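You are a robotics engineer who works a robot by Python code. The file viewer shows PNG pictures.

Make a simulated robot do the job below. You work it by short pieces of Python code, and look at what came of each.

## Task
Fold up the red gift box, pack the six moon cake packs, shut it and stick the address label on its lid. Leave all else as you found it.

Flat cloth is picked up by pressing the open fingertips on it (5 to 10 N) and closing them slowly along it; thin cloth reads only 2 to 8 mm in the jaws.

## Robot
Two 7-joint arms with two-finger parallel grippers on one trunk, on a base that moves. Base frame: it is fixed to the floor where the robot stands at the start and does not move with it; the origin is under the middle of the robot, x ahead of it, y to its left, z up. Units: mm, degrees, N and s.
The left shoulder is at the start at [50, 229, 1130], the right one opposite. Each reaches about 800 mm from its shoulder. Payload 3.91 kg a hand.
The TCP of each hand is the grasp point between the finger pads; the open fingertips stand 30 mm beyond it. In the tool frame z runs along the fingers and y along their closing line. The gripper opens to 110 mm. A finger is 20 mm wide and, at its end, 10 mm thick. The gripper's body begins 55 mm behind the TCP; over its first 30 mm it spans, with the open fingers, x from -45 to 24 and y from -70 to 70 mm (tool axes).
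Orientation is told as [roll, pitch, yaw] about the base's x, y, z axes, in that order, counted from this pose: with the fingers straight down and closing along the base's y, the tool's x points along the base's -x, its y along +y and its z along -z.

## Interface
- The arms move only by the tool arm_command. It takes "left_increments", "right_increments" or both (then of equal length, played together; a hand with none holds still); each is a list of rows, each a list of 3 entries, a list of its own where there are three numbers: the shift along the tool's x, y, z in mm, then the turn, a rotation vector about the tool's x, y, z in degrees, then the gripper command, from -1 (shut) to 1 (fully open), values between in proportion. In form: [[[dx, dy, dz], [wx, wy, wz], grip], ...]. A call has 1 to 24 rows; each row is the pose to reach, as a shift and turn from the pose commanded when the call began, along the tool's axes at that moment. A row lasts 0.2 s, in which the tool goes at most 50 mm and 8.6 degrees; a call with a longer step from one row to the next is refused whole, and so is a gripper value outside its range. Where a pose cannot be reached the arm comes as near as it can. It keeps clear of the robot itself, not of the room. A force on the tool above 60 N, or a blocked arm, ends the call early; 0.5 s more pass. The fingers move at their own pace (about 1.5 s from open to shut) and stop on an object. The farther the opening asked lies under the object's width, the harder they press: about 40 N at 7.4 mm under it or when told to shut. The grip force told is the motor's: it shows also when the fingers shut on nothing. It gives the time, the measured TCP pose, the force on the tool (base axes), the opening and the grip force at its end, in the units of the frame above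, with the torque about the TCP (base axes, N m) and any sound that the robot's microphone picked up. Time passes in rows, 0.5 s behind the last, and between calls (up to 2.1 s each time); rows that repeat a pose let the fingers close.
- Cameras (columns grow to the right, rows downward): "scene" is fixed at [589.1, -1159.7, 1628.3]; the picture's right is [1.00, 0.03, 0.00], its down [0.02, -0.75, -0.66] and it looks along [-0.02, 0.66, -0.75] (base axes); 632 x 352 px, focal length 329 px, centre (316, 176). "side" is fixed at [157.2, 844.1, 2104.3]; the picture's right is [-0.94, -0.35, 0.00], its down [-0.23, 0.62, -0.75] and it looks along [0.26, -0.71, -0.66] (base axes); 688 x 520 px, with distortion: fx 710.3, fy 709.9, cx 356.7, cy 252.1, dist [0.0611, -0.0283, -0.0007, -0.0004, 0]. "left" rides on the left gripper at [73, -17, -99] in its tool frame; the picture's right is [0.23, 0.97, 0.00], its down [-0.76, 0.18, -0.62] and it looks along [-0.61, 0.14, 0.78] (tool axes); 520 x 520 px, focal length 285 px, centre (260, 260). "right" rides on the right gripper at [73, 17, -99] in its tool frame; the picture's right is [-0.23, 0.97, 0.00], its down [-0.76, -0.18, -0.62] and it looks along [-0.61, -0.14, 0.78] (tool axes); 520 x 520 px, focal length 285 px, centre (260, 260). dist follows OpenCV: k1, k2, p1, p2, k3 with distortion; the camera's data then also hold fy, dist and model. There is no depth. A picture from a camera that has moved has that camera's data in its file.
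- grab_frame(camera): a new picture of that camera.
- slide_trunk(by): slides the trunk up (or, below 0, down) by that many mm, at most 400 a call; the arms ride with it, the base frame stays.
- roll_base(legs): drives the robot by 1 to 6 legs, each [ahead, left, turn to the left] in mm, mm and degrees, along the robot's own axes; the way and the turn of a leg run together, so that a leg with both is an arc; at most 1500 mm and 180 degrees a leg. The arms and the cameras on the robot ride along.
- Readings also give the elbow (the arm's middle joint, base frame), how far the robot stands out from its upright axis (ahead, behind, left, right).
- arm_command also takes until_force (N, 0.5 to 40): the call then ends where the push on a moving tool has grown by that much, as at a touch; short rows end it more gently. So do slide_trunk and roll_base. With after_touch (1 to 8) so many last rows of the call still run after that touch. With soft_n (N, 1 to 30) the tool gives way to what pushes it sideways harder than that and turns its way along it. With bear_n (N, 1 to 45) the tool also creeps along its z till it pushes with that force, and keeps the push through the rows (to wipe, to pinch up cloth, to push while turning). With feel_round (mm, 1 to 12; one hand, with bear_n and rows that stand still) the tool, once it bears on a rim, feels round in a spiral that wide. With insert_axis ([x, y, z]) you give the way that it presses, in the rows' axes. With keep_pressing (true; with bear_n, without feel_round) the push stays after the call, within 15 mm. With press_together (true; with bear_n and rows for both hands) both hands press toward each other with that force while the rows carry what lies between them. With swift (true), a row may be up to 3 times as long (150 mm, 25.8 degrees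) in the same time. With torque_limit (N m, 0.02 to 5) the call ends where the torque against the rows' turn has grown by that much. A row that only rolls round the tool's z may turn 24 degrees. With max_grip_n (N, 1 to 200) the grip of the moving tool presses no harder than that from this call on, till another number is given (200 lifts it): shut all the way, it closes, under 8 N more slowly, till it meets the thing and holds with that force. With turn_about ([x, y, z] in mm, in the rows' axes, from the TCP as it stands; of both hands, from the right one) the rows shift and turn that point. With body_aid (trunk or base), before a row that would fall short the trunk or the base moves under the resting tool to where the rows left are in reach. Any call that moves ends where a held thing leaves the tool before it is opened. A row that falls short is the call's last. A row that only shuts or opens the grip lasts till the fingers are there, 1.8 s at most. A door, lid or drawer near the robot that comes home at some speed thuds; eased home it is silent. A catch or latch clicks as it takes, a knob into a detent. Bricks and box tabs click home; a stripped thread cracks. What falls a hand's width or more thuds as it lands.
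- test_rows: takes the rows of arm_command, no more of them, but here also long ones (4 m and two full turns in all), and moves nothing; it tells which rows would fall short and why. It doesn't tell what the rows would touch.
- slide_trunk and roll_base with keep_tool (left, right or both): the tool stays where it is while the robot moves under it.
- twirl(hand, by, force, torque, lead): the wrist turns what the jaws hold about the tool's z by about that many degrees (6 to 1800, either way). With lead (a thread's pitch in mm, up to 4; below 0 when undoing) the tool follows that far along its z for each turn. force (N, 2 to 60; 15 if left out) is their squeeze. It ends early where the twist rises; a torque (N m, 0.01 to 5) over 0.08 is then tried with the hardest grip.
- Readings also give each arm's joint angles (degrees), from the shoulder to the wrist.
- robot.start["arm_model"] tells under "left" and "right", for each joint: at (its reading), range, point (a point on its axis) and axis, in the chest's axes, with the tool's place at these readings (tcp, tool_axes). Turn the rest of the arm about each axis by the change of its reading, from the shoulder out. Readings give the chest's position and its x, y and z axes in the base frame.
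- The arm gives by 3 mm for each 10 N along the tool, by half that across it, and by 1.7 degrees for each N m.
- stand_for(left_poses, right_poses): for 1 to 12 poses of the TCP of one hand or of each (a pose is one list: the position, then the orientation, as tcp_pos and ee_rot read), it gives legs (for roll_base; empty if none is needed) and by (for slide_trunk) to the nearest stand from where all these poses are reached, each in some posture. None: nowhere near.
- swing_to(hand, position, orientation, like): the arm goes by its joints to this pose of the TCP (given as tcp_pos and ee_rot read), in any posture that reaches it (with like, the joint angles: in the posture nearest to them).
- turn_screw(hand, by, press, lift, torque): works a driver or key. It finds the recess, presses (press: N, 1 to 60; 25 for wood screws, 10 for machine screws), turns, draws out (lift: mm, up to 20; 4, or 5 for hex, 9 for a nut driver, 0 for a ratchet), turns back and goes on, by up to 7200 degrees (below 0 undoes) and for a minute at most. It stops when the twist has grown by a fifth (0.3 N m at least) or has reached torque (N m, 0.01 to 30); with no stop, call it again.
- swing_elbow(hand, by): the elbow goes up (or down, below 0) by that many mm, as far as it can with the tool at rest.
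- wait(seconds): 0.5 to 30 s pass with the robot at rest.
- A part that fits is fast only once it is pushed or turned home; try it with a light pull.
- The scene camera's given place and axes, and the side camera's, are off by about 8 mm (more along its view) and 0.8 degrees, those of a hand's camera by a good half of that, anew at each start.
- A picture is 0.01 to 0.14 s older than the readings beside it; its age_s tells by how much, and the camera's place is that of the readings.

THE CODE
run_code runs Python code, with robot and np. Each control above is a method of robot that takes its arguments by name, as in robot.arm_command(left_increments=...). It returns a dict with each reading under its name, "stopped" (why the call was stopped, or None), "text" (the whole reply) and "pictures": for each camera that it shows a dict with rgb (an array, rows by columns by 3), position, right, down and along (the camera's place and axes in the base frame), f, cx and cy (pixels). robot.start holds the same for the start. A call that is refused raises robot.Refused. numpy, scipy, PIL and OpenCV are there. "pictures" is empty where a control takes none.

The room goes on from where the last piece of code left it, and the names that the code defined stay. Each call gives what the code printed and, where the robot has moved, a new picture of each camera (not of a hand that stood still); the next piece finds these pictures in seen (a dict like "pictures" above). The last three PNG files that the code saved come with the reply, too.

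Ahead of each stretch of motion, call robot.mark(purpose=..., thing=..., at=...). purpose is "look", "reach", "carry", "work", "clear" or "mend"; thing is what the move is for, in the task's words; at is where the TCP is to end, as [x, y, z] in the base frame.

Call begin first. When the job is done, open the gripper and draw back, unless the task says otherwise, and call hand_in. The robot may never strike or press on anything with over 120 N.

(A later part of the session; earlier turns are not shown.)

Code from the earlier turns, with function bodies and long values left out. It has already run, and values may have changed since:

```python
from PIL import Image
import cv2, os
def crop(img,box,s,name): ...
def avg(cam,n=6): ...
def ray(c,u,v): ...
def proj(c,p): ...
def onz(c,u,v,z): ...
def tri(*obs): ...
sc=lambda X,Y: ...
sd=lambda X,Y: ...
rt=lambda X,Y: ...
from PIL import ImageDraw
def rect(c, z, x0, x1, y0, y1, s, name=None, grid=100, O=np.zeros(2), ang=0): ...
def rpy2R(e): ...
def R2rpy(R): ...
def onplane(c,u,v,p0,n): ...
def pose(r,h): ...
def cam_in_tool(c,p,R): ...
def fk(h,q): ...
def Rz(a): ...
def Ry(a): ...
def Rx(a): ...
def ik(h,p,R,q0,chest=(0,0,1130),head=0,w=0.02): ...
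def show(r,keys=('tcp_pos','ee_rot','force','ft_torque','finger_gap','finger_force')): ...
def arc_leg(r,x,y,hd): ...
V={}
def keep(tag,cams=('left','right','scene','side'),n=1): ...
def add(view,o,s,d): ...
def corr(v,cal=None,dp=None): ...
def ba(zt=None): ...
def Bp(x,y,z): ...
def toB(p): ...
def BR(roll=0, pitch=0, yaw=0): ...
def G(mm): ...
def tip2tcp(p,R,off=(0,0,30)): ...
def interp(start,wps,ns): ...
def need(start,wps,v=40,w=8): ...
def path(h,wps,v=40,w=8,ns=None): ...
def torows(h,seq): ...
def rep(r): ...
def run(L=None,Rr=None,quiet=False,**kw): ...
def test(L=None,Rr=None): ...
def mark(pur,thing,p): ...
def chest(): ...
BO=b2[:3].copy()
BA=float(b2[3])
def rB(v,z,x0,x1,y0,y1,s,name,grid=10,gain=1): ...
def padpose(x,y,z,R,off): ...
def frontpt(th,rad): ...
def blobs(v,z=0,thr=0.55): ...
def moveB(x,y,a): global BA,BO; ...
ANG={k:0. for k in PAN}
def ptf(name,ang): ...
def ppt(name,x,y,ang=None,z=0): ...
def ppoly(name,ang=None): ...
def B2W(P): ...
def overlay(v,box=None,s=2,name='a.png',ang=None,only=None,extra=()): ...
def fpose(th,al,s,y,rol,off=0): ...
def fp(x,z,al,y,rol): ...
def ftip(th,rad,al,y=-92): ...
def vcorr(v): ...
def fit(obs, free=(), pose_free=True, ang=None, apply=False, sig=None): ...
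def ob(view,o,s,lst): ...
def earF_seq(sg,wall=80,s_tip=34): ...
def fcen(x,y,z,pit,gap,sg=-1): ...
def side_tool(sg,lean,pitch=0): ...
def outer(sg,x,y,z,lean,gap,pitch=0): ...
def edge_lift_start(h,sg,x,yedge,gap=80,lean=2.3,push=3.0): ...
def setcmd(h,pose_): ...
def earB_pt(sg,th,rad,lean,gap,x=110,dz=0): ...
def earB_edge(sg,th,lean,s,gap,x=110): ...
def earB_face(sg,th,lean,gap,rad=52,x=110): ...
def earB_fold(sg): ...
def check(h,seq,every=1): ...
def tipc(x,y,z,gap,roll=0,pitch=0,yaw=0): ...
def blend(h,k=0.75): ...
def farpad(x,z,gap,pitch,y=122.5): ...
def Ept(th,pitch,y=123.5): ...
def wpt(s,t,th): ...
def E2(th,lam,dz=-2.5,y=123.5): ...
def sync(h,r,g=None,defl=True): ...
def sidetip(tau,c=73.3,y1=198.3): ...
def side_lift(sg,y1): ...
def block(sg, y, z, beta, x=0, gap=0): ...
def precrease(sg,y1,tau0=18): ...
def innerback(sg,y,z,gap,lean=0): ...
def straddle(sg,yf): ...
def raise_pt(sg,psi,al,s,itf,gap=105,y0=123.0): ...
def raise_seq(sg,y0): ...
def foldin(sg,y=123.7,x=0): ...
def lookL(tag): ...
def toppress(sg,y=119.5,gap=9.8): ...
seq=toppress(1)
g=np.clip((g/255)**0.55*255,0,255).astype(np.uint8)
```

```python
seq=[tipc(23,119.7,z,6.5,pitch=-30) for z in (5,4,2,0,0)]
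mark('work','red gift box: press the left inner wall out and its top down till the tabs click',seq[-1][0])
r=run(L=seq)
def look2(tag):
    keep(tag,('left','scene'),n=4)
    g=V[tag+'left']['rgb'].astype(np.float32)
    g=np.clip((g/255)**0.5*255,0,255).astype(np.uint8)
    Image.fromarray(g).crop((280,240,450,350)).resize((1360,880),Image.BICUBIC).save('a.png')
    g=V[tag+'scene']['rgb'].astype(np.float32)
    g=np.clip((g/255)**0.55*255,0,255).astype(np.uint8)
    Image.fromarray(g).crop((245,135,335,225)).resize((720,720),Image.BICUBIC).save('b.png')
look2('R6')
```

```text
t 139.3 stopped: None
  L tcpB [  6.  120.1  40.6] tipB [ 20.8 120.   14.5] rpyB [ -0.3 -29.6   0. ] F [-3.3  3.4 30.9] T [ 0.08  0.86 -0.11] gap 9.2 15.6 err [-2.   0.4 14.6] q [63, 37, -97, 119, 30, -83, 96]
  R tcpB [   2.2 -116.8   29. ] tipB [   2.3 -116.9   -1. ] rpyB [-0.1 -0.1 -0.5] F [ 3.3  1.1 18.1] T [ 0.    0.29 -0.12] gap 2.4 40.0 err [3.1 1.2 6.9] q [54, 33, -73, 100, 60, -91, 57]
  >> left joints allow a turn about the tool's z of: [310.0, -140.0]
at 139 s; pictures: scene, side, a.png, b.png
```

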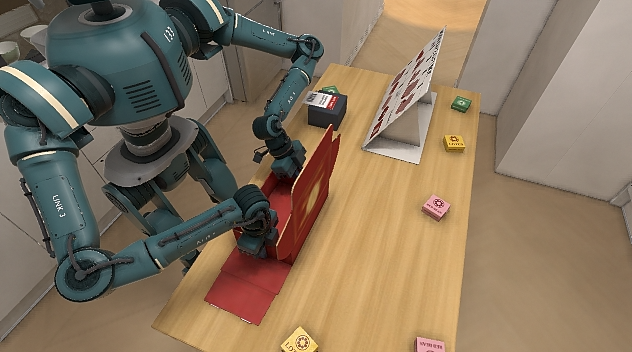

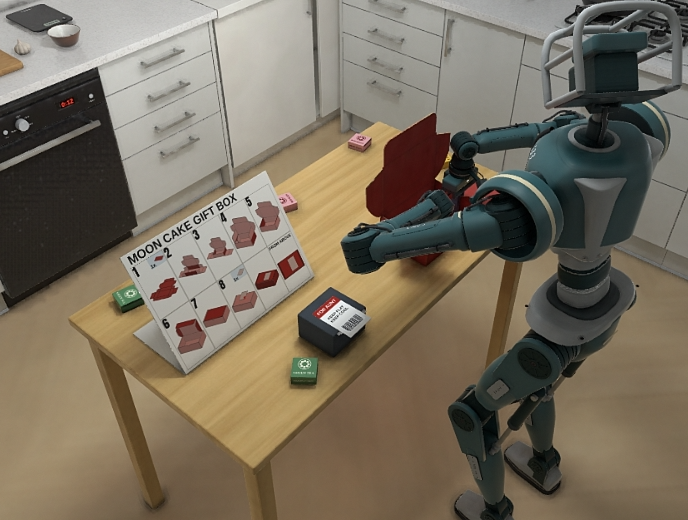

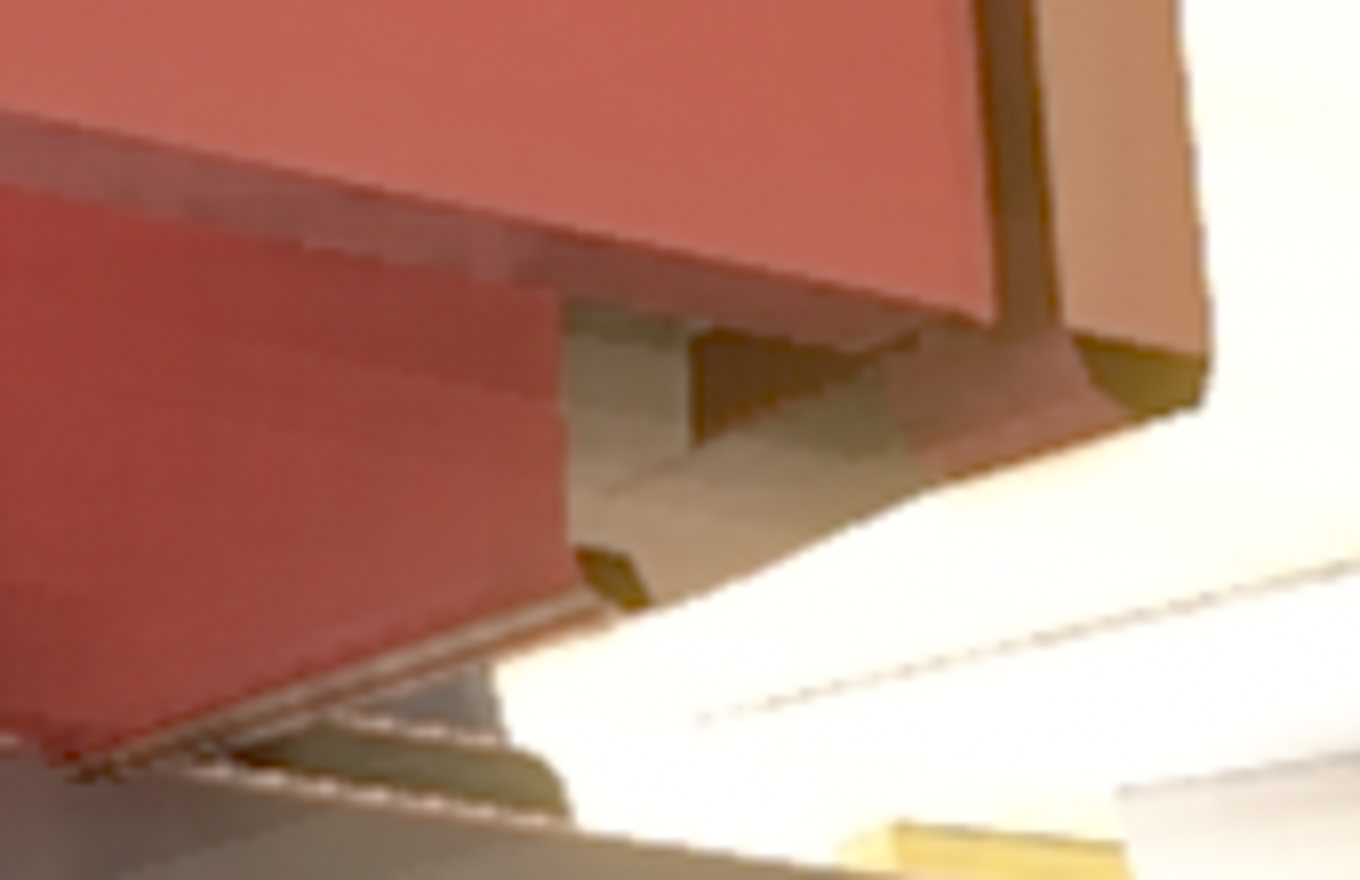

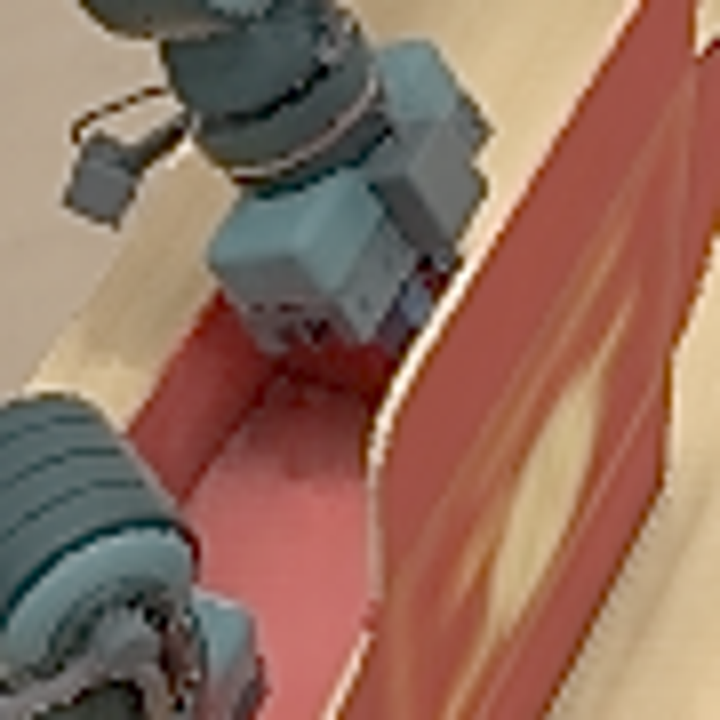

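```python
c=corr(V['R6left'])
print('cam',toB(c['position']).round(1))
def onx(c,u,v,x):
    d=c['along']+(u-c['cx'])/c['f']*c['right']+(v-c['cy'])/c['f']*c['down']
    o=toB(c['position']); d=Rz(-BA)@d
    return o+d*(x-o[0])/d[0]
for dx in (0,2,4):
  print('dx',dx)
  for nm,X,Y,x in [('front top outer corner',995,325,-79.1),('front top inner corner',850,352,-76.9),('outer wall in top',1062,330,-79.4),('outer wall out top',1212,358,-79.4),
    ('inner wall in face lo',562,295,-75.3),('inner wall in top',570,545,-75.3),('inner wall out',692,335,-75.3),('strip top inner',650,608,-75.3),('strip top outer',935,490,-75.3),('strip under',695,450,-75.3),('strip under outer',880,358,-75.3)]:
    print('  ',nm,onx(c,280+X/8,240+Y/8,x+dx).round(1))
print([k for k in V.keys()])
```

```text
cam [-98.8 103.1  84.8]
dx 0
   front top outer corner [-79.1 118.1  76. ]
   front top inner corner [-76.9 117.9  75.7]
   outer wall in top [-79.4 118.6  76. ]
   outer wall out top [-79.4 120.4  76. ]
   inner wall in face lo [-75.3 115.3  75. ]
   inner wall in top [-75.3 115.4  77.9]
   inner wall out [-75.3 117.   75.1]
   strip top inner [-75.3 116.4  78.5]
   strip top outer [-75.3 120.1  76.5]
   strip under [-75.3 117.   76.6]
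   strip under outer [-75.3 119.4  75. ]
dx 2
   front top outer corner [-77.1 119.6  75.1]
   front top inner corner [-74.9 119.3  74.8]
   outer wall in top [-77.4 120.3  75.1]
   outer wall out top [-77.4 122.1  75.1]
   inner wall in face lo [-73.3 116.4  74.1]
   inner wall in top [-73.3 116.5  77.4]
   inner wall out [-73.3 118.2  74.3]
   strip top inner [-73.3 117.5  78. ]
   strip top outer [-73.3 121.5  75.8]
   strip under [-73.3 118.2  75.9]
   strip under outer [-73.3 120.8  74.2]
dx 4
   front top outer corner [-75.1 121.2  74.2]
   front top inner corner [-72.9 120.7  74. ]
   outer wall in top [-75.4 121.9  74.2]
   outer wall out top [-75.4 123.9  74.2]
   inner wall in face lo [-71.3 117.4  73.3]
   inner wall in top [-71.3 117.5  76.8]
   inner wall out [-71.3 119.3  73.5]
   strip top inner [-71.3 118.6  77.4]
   strip top outer [-71.3 122.9  75.1]
   strip under [-71.3 119.3  75.2]
   strip under outer [-71.3 122.2  73.3]
['sscene', 'sside', 'sleft', 'sright', 'aleft', 'aright', 'ascene', 'aside', 'bleft', 'bscene', 'bside', 'cleft', 'dleft', 'dright', 'dscene', 'dside', 'eright', 'fleft', 'fright', 'fscene', 'fside', 'gleft', 'gright', 'gscene', 'gside', 'hleft', 'hright', 'hscene', 'hside', 'ileft', 'iright', 'iscene', 'iside', 'jright', 'kleft', 'kright', 'kscene', 'kside', 'lright', 'lleft', 'mleft', 'mright', 'mscene', 'mside', 'nleft', 'nright', 'nscene', 'nside', 'oright', 'oleft', 'pleft', 'pright', 'pscene', 'pside', 'qright', 'qscene', 'rright', 'rscene', 'rleft', 'tright', 'uleft', 'uright', 'uscene', 'uside', 'vright', 'wright', 'xleft', 'xright', 'xscene', 'xside', 'yright', 'zright', 'Aleft', 'Aright', 'Ascene', 'Aside', 'Bleft', 'Cleft', 'Cright', 'Cscene', 'Cside', 'Dleft', 'Eleft', 'Fleft', 'Fright', 'Fscene', 'Fside', 'Gleft', 'Gright',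 'Gscene', 'Gside', 'Hleft', 'Hright', 'Hscene', 'Hside', 'Ileft', 'Iright', 'Iscene', 'Iside', 'Jright', 'Jscene', 'Kleft', 'Kright', 'Kscene', 'Kside', 'Lleft', 'Lscene', 'Mleft', 'Nleft', 'Nscene', 'Nright', 'Oleft', 'Pleft', 'Pscene', 'Qleft', 'Qright', 'Qscene', 'Qside', 'R0left', 'R0right', 'R0scene', 'R0side', 'R1left', 'R1right', 'R1scene', 'R2left', 'R2right', 'R2scene', 'R3left', 'R3scene', 'R4left', 'R5left', 'R5scene', 'R5right', 'R6left', 'R6scene']
at 139 s; pictures: none, as the robot has not moved
```

```python
ks=['aleft','aright','dleft','dright','uleft','uright','vright','wright','xright','Cleft','Cright','Dleft','Eleft','Fleft','Gleft','Hleft','Ileft','Iright','Jright','Kright']
W=Image.new('RGB',(5*300,4*300))
for i,k in enumerate(ks):
    im=Image.fromarray(V[k]['rgb']).resize((300,300)); ImageDraw.Draw(im).text((5,280),k,fill=(255,255,0)); W.paste(im,((i%5)*300,(i//5)*300))
W.save('a.png')
```

```text
at 139 s; pictures: a.png
```

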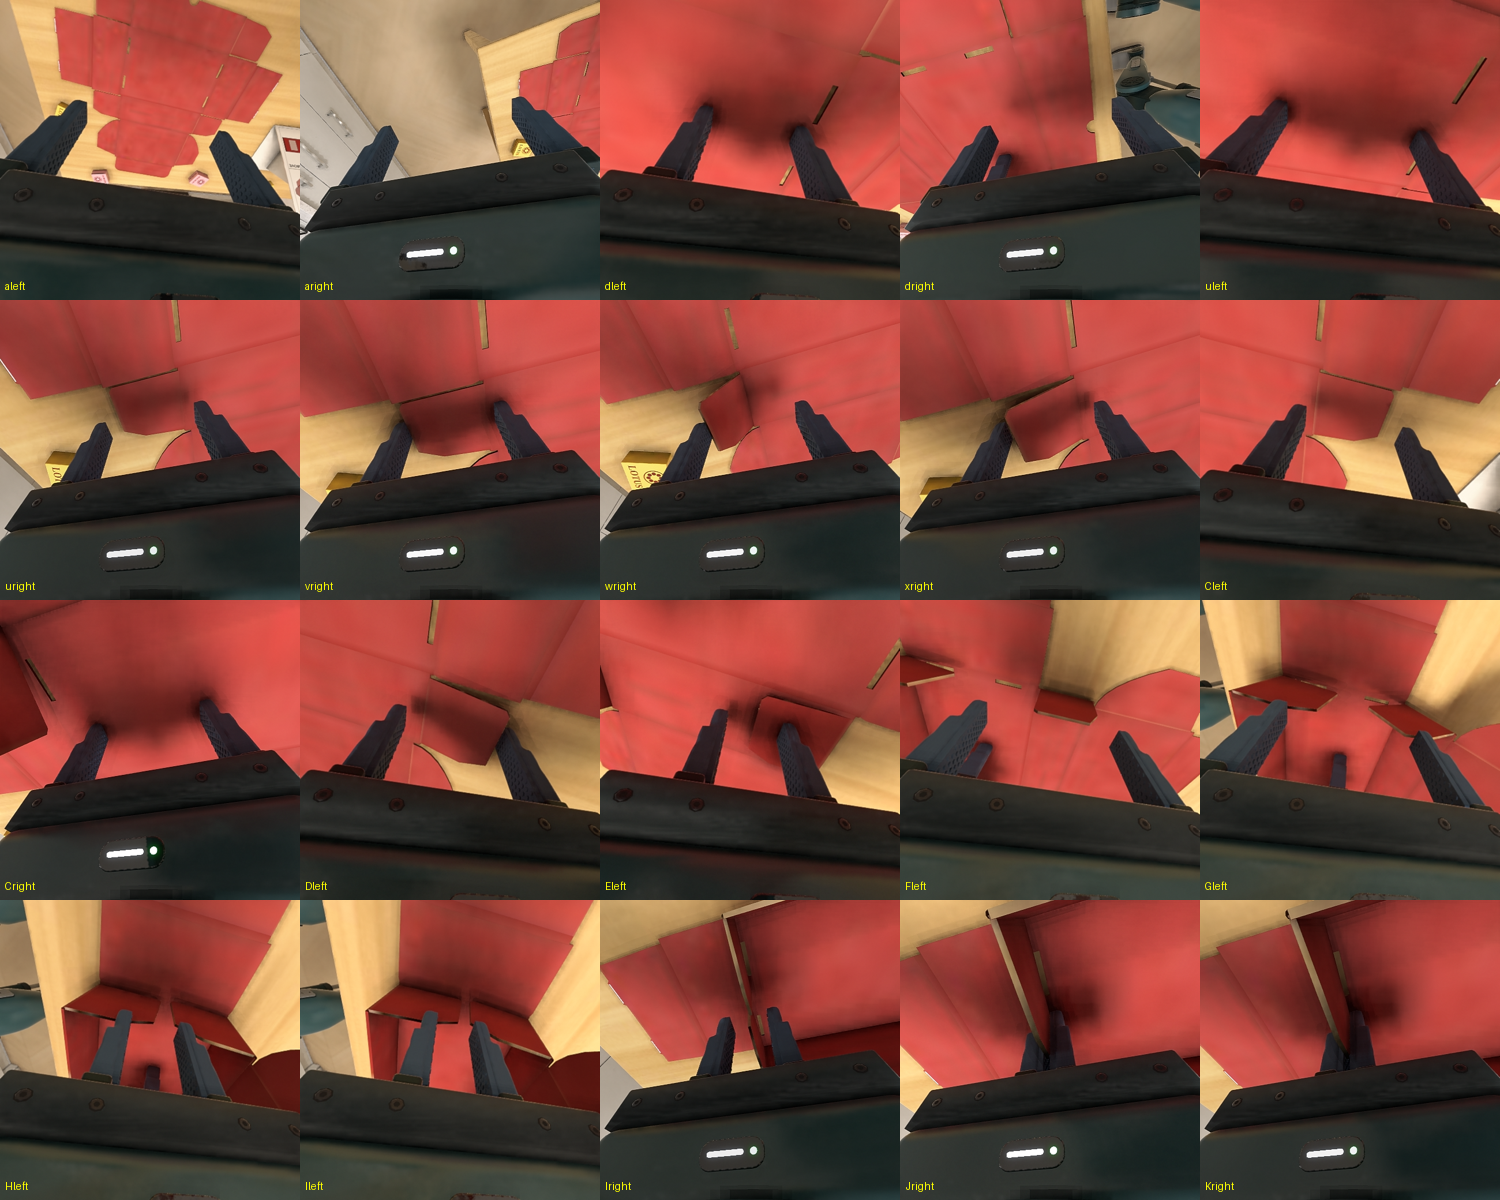

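```python
def rectB(v,z,x0,x1,y0,y1,s,gam=0.7,gain=1):
    c=corr(V[v]); xs=np.arange(x1,x0,-1/s); ys=np.arange(y1,y0,-1/s)
    X,Y=np.meshgrid(xs,ys,indexing='ij'); P=np.stack([X,Y,np.full_like(X,z)],-1).reshape(-1,3)
    uv=proj(c,BO+P@Rz(BA).T).reshape(X.shape+(2,)).astype(np.float32)-0.5
    im=cv2.remap(c['rgb'],uv[...,0],uv[...,1],cv2.INTER_CUBIC).astype(np.float32)
    if gain!=1:
        m=cv2.GaussianBlur(im,(0,0),s*4); im=m+(im-m)*gain
    im=Image.fromarray(np.clip((np.clip(im,0,255)/255)**gam*255,0,255).astype(np.uint8)); d=ImageDraw.Draw(im)
    for y in range(int(np.ceil(y0)),int(y1)+1):
        u=(y1-y)*s; d.line([(u,0),(u,14 if y%5==0 else 6)],fill=(255,255,0))
        if y%5==0: d.text((u+2,14),str(y),fill=(255,255,0))
    for x in range(int(np.ceil(x0/5)*5),int(x1)+1,5):
        u=(x1-x)*s; d.line([(0,u),(8,u)],fill=(255,255,0)); d.text((10,u),str(x),fill=(255,255,0))
    d.text((40,40),v,fill=(0,255,255))
    return im
def hcat(ims,name):
    W=Image.new('RGB',(sum(i.width+6 for i in ims),max(i.height for i in ims))); x=0
    for i in ims: W.paste(i,(x,0)); x+=i.width+6
    W.save(name)
hcat([rectB('Cleft',0,25,90,105,135,14,gain=2),rectB('Dleft',0,25,90,105,135,14,gain=2),rectB('vright',0,25,90,-132,-102,14,gain=2)],'a.png')
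hcat([rectB(v,0,-85,-15,105,128,14,0.55) for v in ('R2left','R3left','R4left')]+[rectB('R5right',0,-85,-15,-128,-105,14,0.55)],'b.png')
```

```text
at 139 s; pictures: a.png, b.png
```

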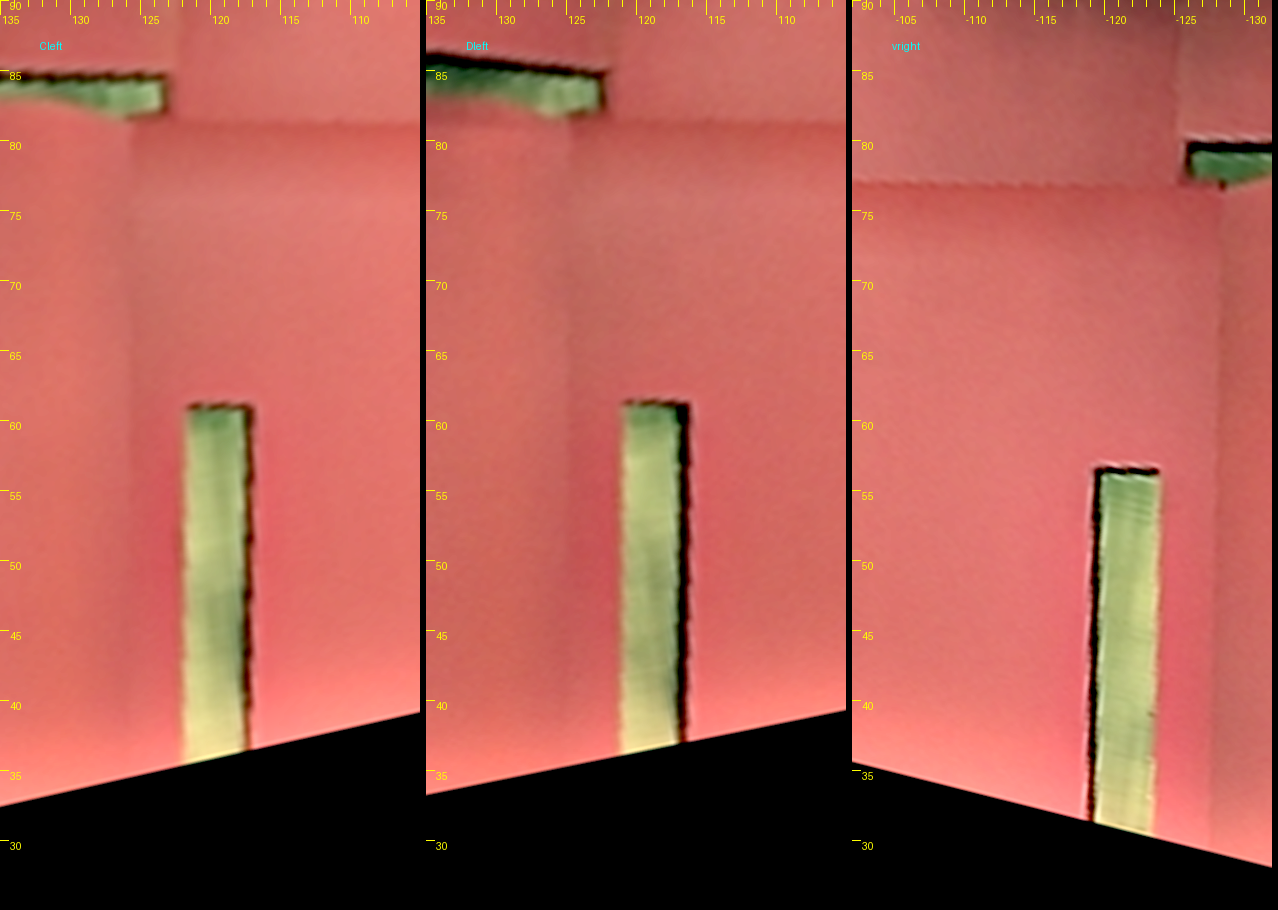

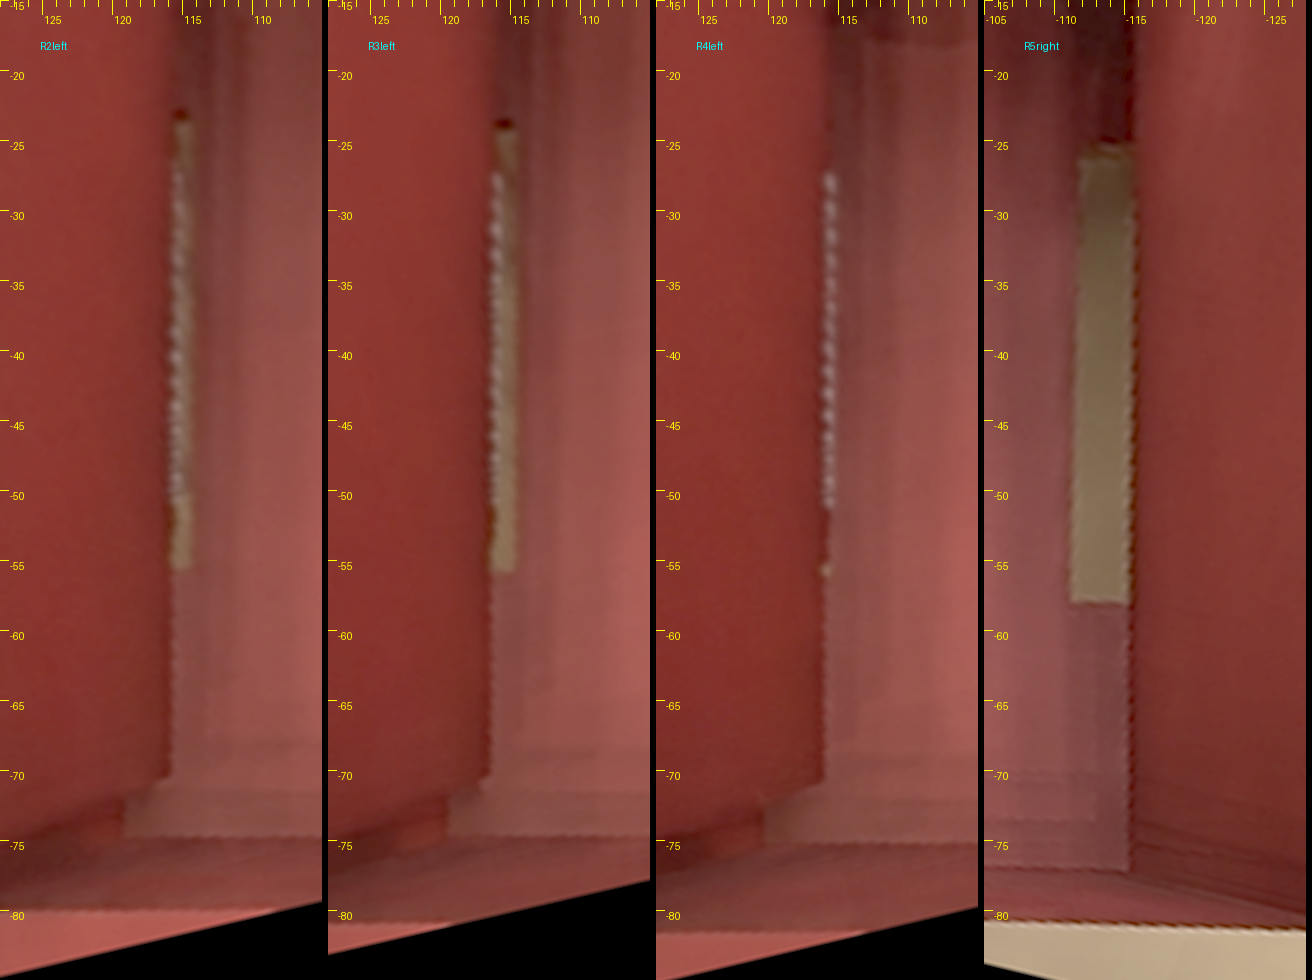

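```python
def toproll(sg,z,gap,roll,y=119.7,x=23,pitch=-30):
    p,R,g=tipc(x,sg*y,z,gap,pitch=pitch); P=Bp(x-62,sg*y,z+63); Q=Rz(BA)@Rx(sg*roll)@Rz(-BA)
    return (P+Q@(p-P),Q@R,g)
seq=[toproll(1,z,13.2,ro) for z,ro in [(-1,0.7),(-2,1.4),(-3,2.1),(-4,2.8),(-4,3.5),(-4,3.5)]]
mark('work','red gift box: press the left inner wall out against the ears and its top down',seq[-1][0])
r=run(L=seq)
look2('R7')
```

```text
t 140.7 stopped: None
  L tcpB [  6.  121.5  37.5] tipB [ 20.4 122.2  11.2] rpyB [  2.1 -28.8  -1.7] F [-5.   5.6 32.9] T [-0.79  1.09 -0.62] gap 14.0 4.5 err [-2.  -0.5 15.5] q [63, 36, -97, 118, 31, -84, 94]
  R tcpB [   2.2 -116.8   29. ] tipB [   2.3 -116.9   -1. ] rpyB [-0.1 -0.1 -0.5] F [ 3.1  1.4 17.8] T [ 0.01  0.32 -0.13] gap 2.4 39.9 err [3.1 1.2 6.9] q [54, 33, -73, 100, 60, -91, 57]
  >> left joints allow a turn about the tool's z of: [300.0, -140.0]
at 141 s; pictures: scene, left, side, a.png, b.png
```

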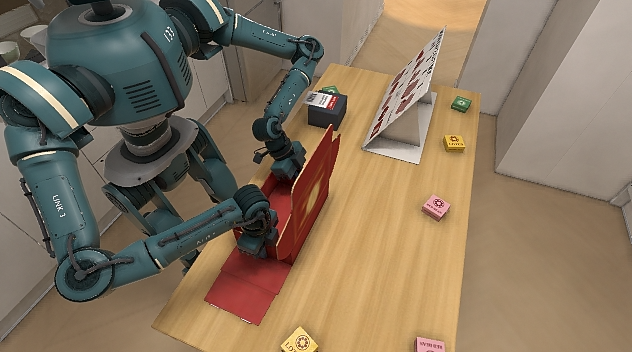

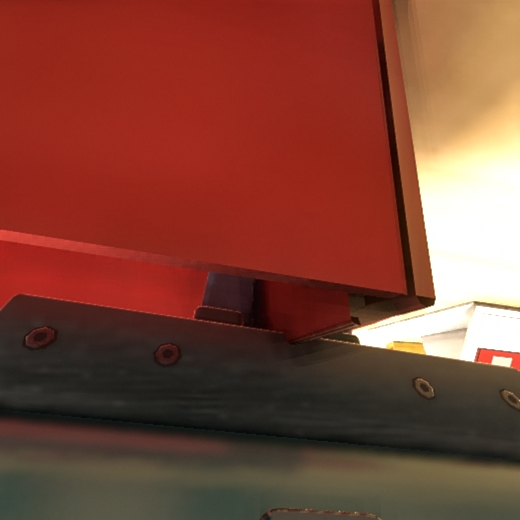

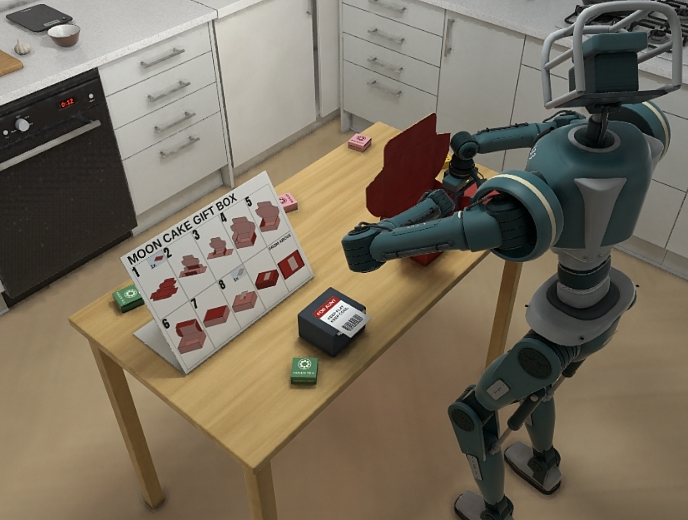

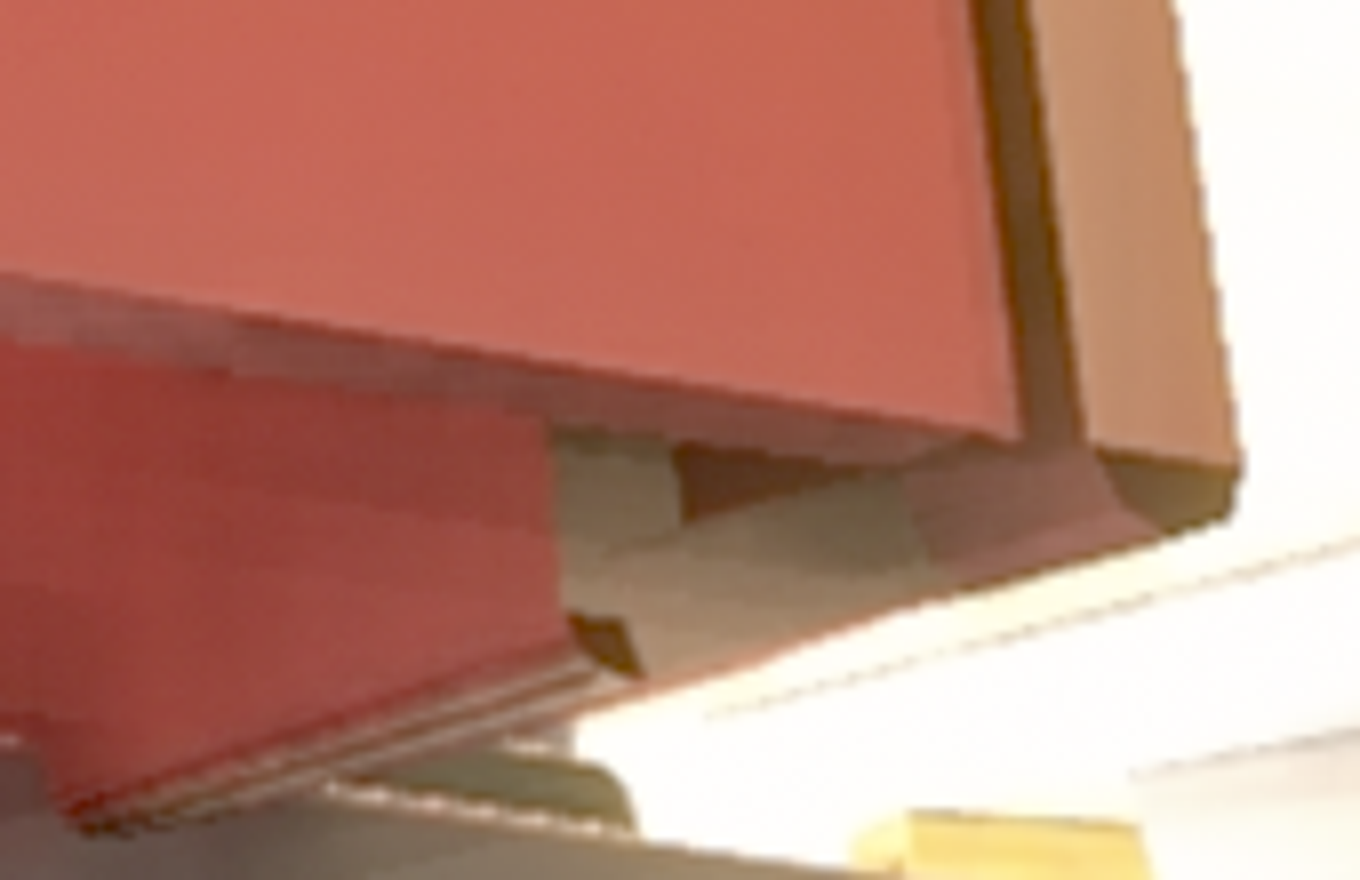

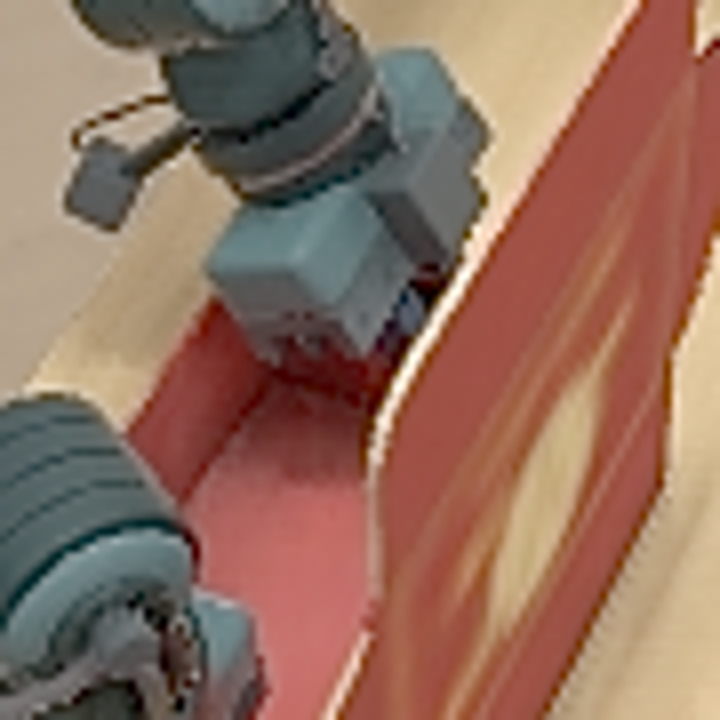

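```python
seq=[toproll(1,z,13.2,3.5,y=y) for z,y in [(-2,121),(1,122),(4,122.2),(7,122.2),(4,122.2),(0,122.2),(-4,122.2)]]
mark('work','red gift box: press the left inner wall out against the ears and its top down',seq[-1][0])
r=run(L=seq)
look2('R8')
```

```text
t 142.2 stopped: None
  L tcpB [  6.5 122.   36.5] tipB [ 21.  123.   10.3] rpyB [  2.8 -28.9  -1.8] F [-2.7 -4.  31.4] T [-0.19  1.23 -0.12] gap 13.6 2.0 err [-1.5 -2.5 14.5] q [64, 36, -98, 118, 31, -84, 95]
  R tcpB [   2.2 -116.8   29. ] tipB [   2.3 -116.9   -1. ] rpyB [-0.1 -0.1 -0.4] F [ 5.2  2.1 17.2] T [-0.04  0.35 -0.15] gap 2.4 39.8 err [3.1 1.2 6.9] q [54, 33, -73, 100, 60, -91, 57]
  >> left joints allow a turn about the tool's z of: [300.0, -140.0] | heard: click, click
at 142 s; pictures: scene, side, a.png, b.png
```

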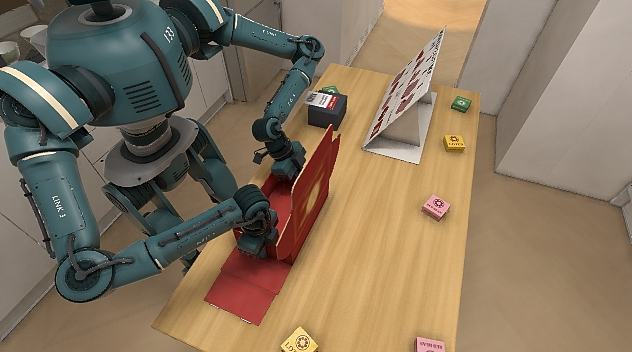

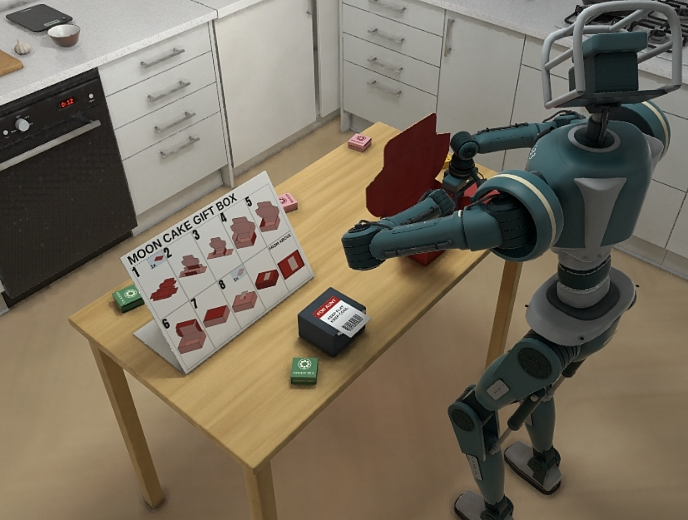

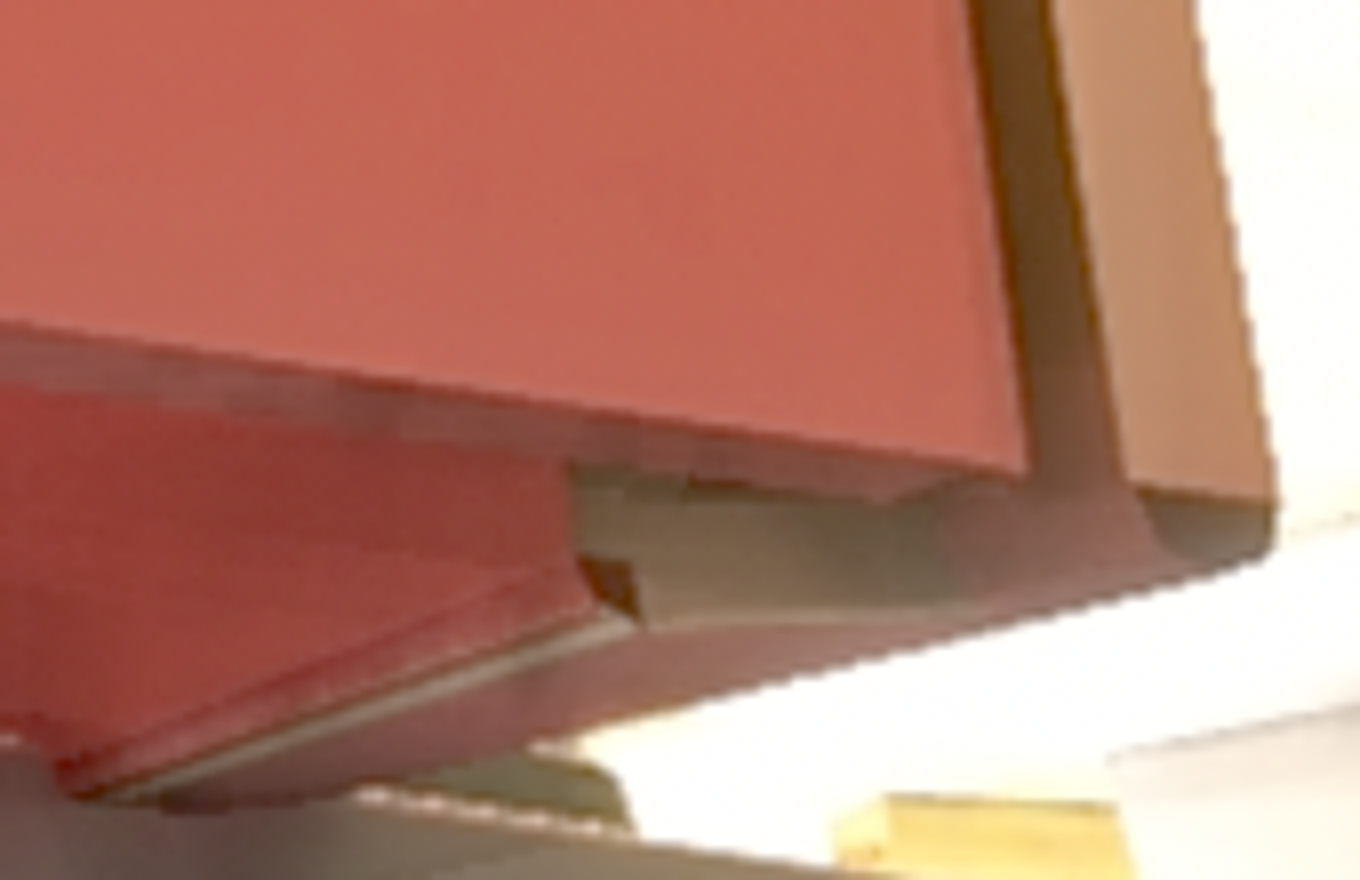

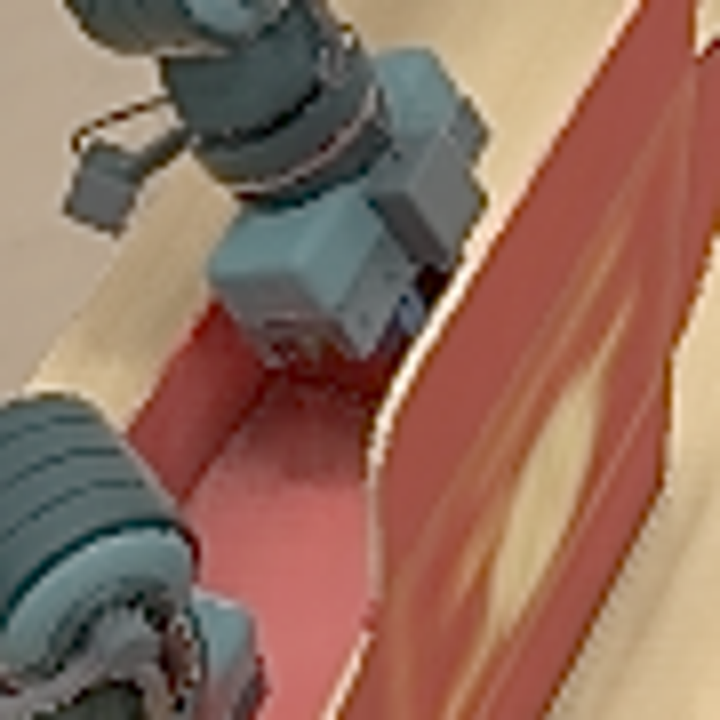

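```python
ANG.update(outL=90,stripL=87,inL=93,front=90,earFL=89,earBL=89)
moveB(0,3.2,0)
wps=[tipc(2,-120,2,14),tipc(2,-120,40,22),tipc(1,-122,78,34),tipc(0,-150,88,46),tipc(0,-190,78,58,roll=1),tipc(0,-222,52,70,roll=2),outer(-1,0,281,26,3,80),outer(-1,0,281,12,3,80)]
s=path('right',wps,ns=[2,1,1,1,1,1,1,1])
check('right',s)
mark('reach','red gift box: free edge of the right side wall',s[-1][0])
r=run(Rr=s)
keep('S',('right','scene','side'),n=2)
overlay('Sright',None,2,'a.png',only=['floor','front','earFR','outR','inR'])
```

```text
box [ 481.3 -646.   853. ] -19.71
0 [   1. -121.   -3.] 7 [ 54.  32. -73.  99.  60. -90.  57.] 0.0
1 [   2. -120.    2.] 14 [ 54.  32. -73.  99.  60. -91.  57.] 0.0
2 [   2. -120.   40.] 22 [ 57.  33. -71. 102.  64. -96.  58.] 0.0
3 [   1. -122.   78.] 34 [  60.   33.  -68.  105.   67. -100.   60.] 0.0
4 [  -0. -150.   88.] 46 [  60.   38.  -66.  107.   69. -100.   57.] 0.0
5 [   0. -190.   78.] 58 [ 58.  44. -65. 107.  70. -97.  51.] 0.0
6 [  -0. -222.   52.] 70 [ 55.  49. -65. 105.  69. -92.  45.] 0.0
7 [  -0. -241.   28.] 80 [ 52.  51. -65. 102.  69. -87.  41.] 0.0
8 [  -0. -241.   14.] 80 [ 51.  50. -66. 101.  68. -86.  40.] 0.0
t 144.4 stopped: None
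  L tcpB [  6.5 118.7  36.2] tipB [ 20.8 119.7   9.9] rpyB [  2.9 -28.6  -1.8] F [-3.2 -3.4 31.1] T [-0.16  1.15 -0.1 ] gap 13.6 2.0 err [-1.5 -2.6 14.2] q [64, 36, -98, 118, 32, -84, 95]
  R tcpB [  -1.1 -244.6   43.1] tipB [  -1.2 -243.    13.1] rpyB [ 3.1  0.2 -0.3] F [ 0.7 -0.6 -0.5] T [-0.01  0.04  0.01] gap 80.0 0.1 err [-1.1 -2.  -1. ] q [50, 51, -65, 102, 68, -86, 41]
  >> right joints allow a turn about the tool's z of: [150.0, -210.0]
at 144 s; pictures: scene, right, side, a.png
```

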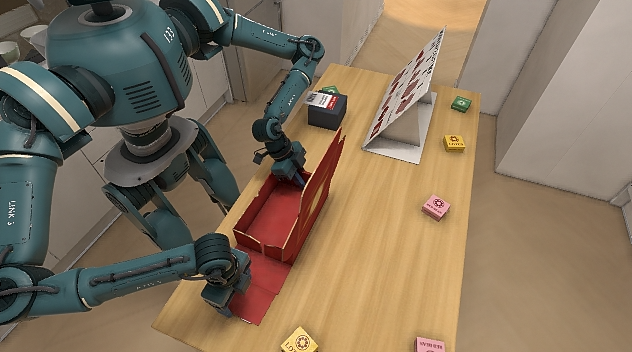

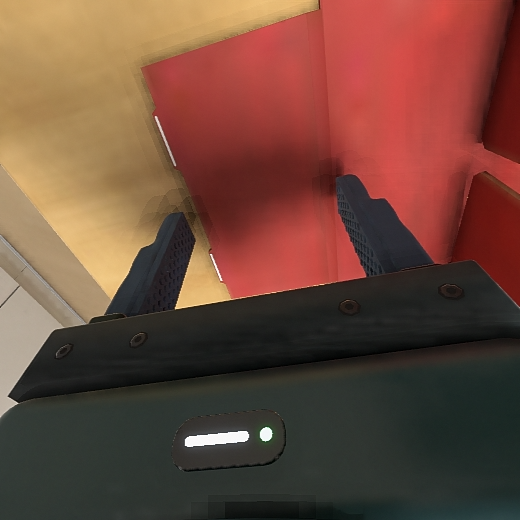

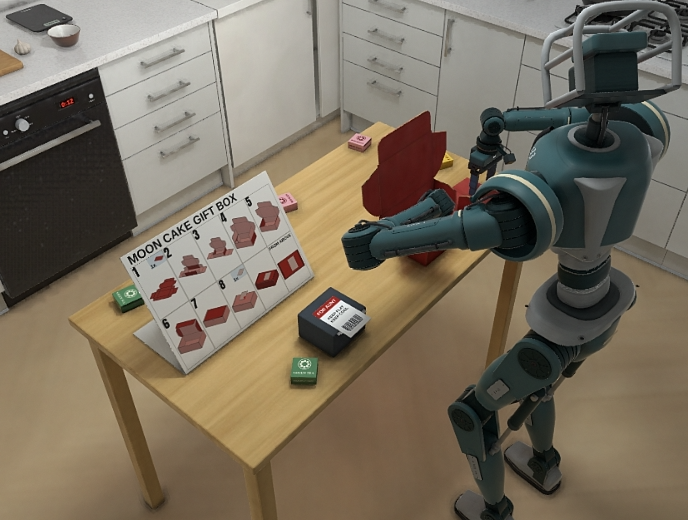

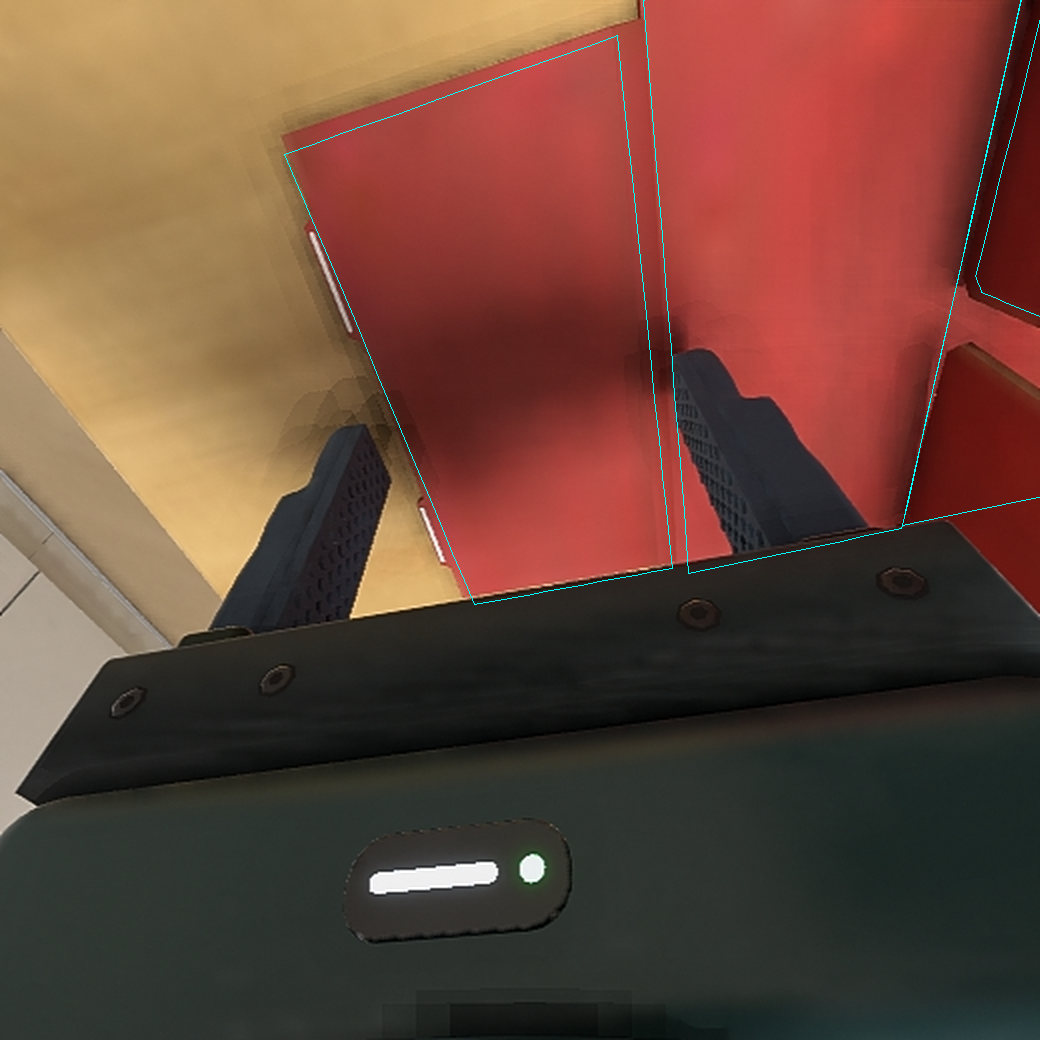

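```python
rectB('Sright',0,-90,85,-295,-105,6,0.8,gain=2).save('a.png')
overlay('Sscene',(190,110,360,340),6,'b.png')
```

```text
at 144 s; pictures: a.png, b.png
```

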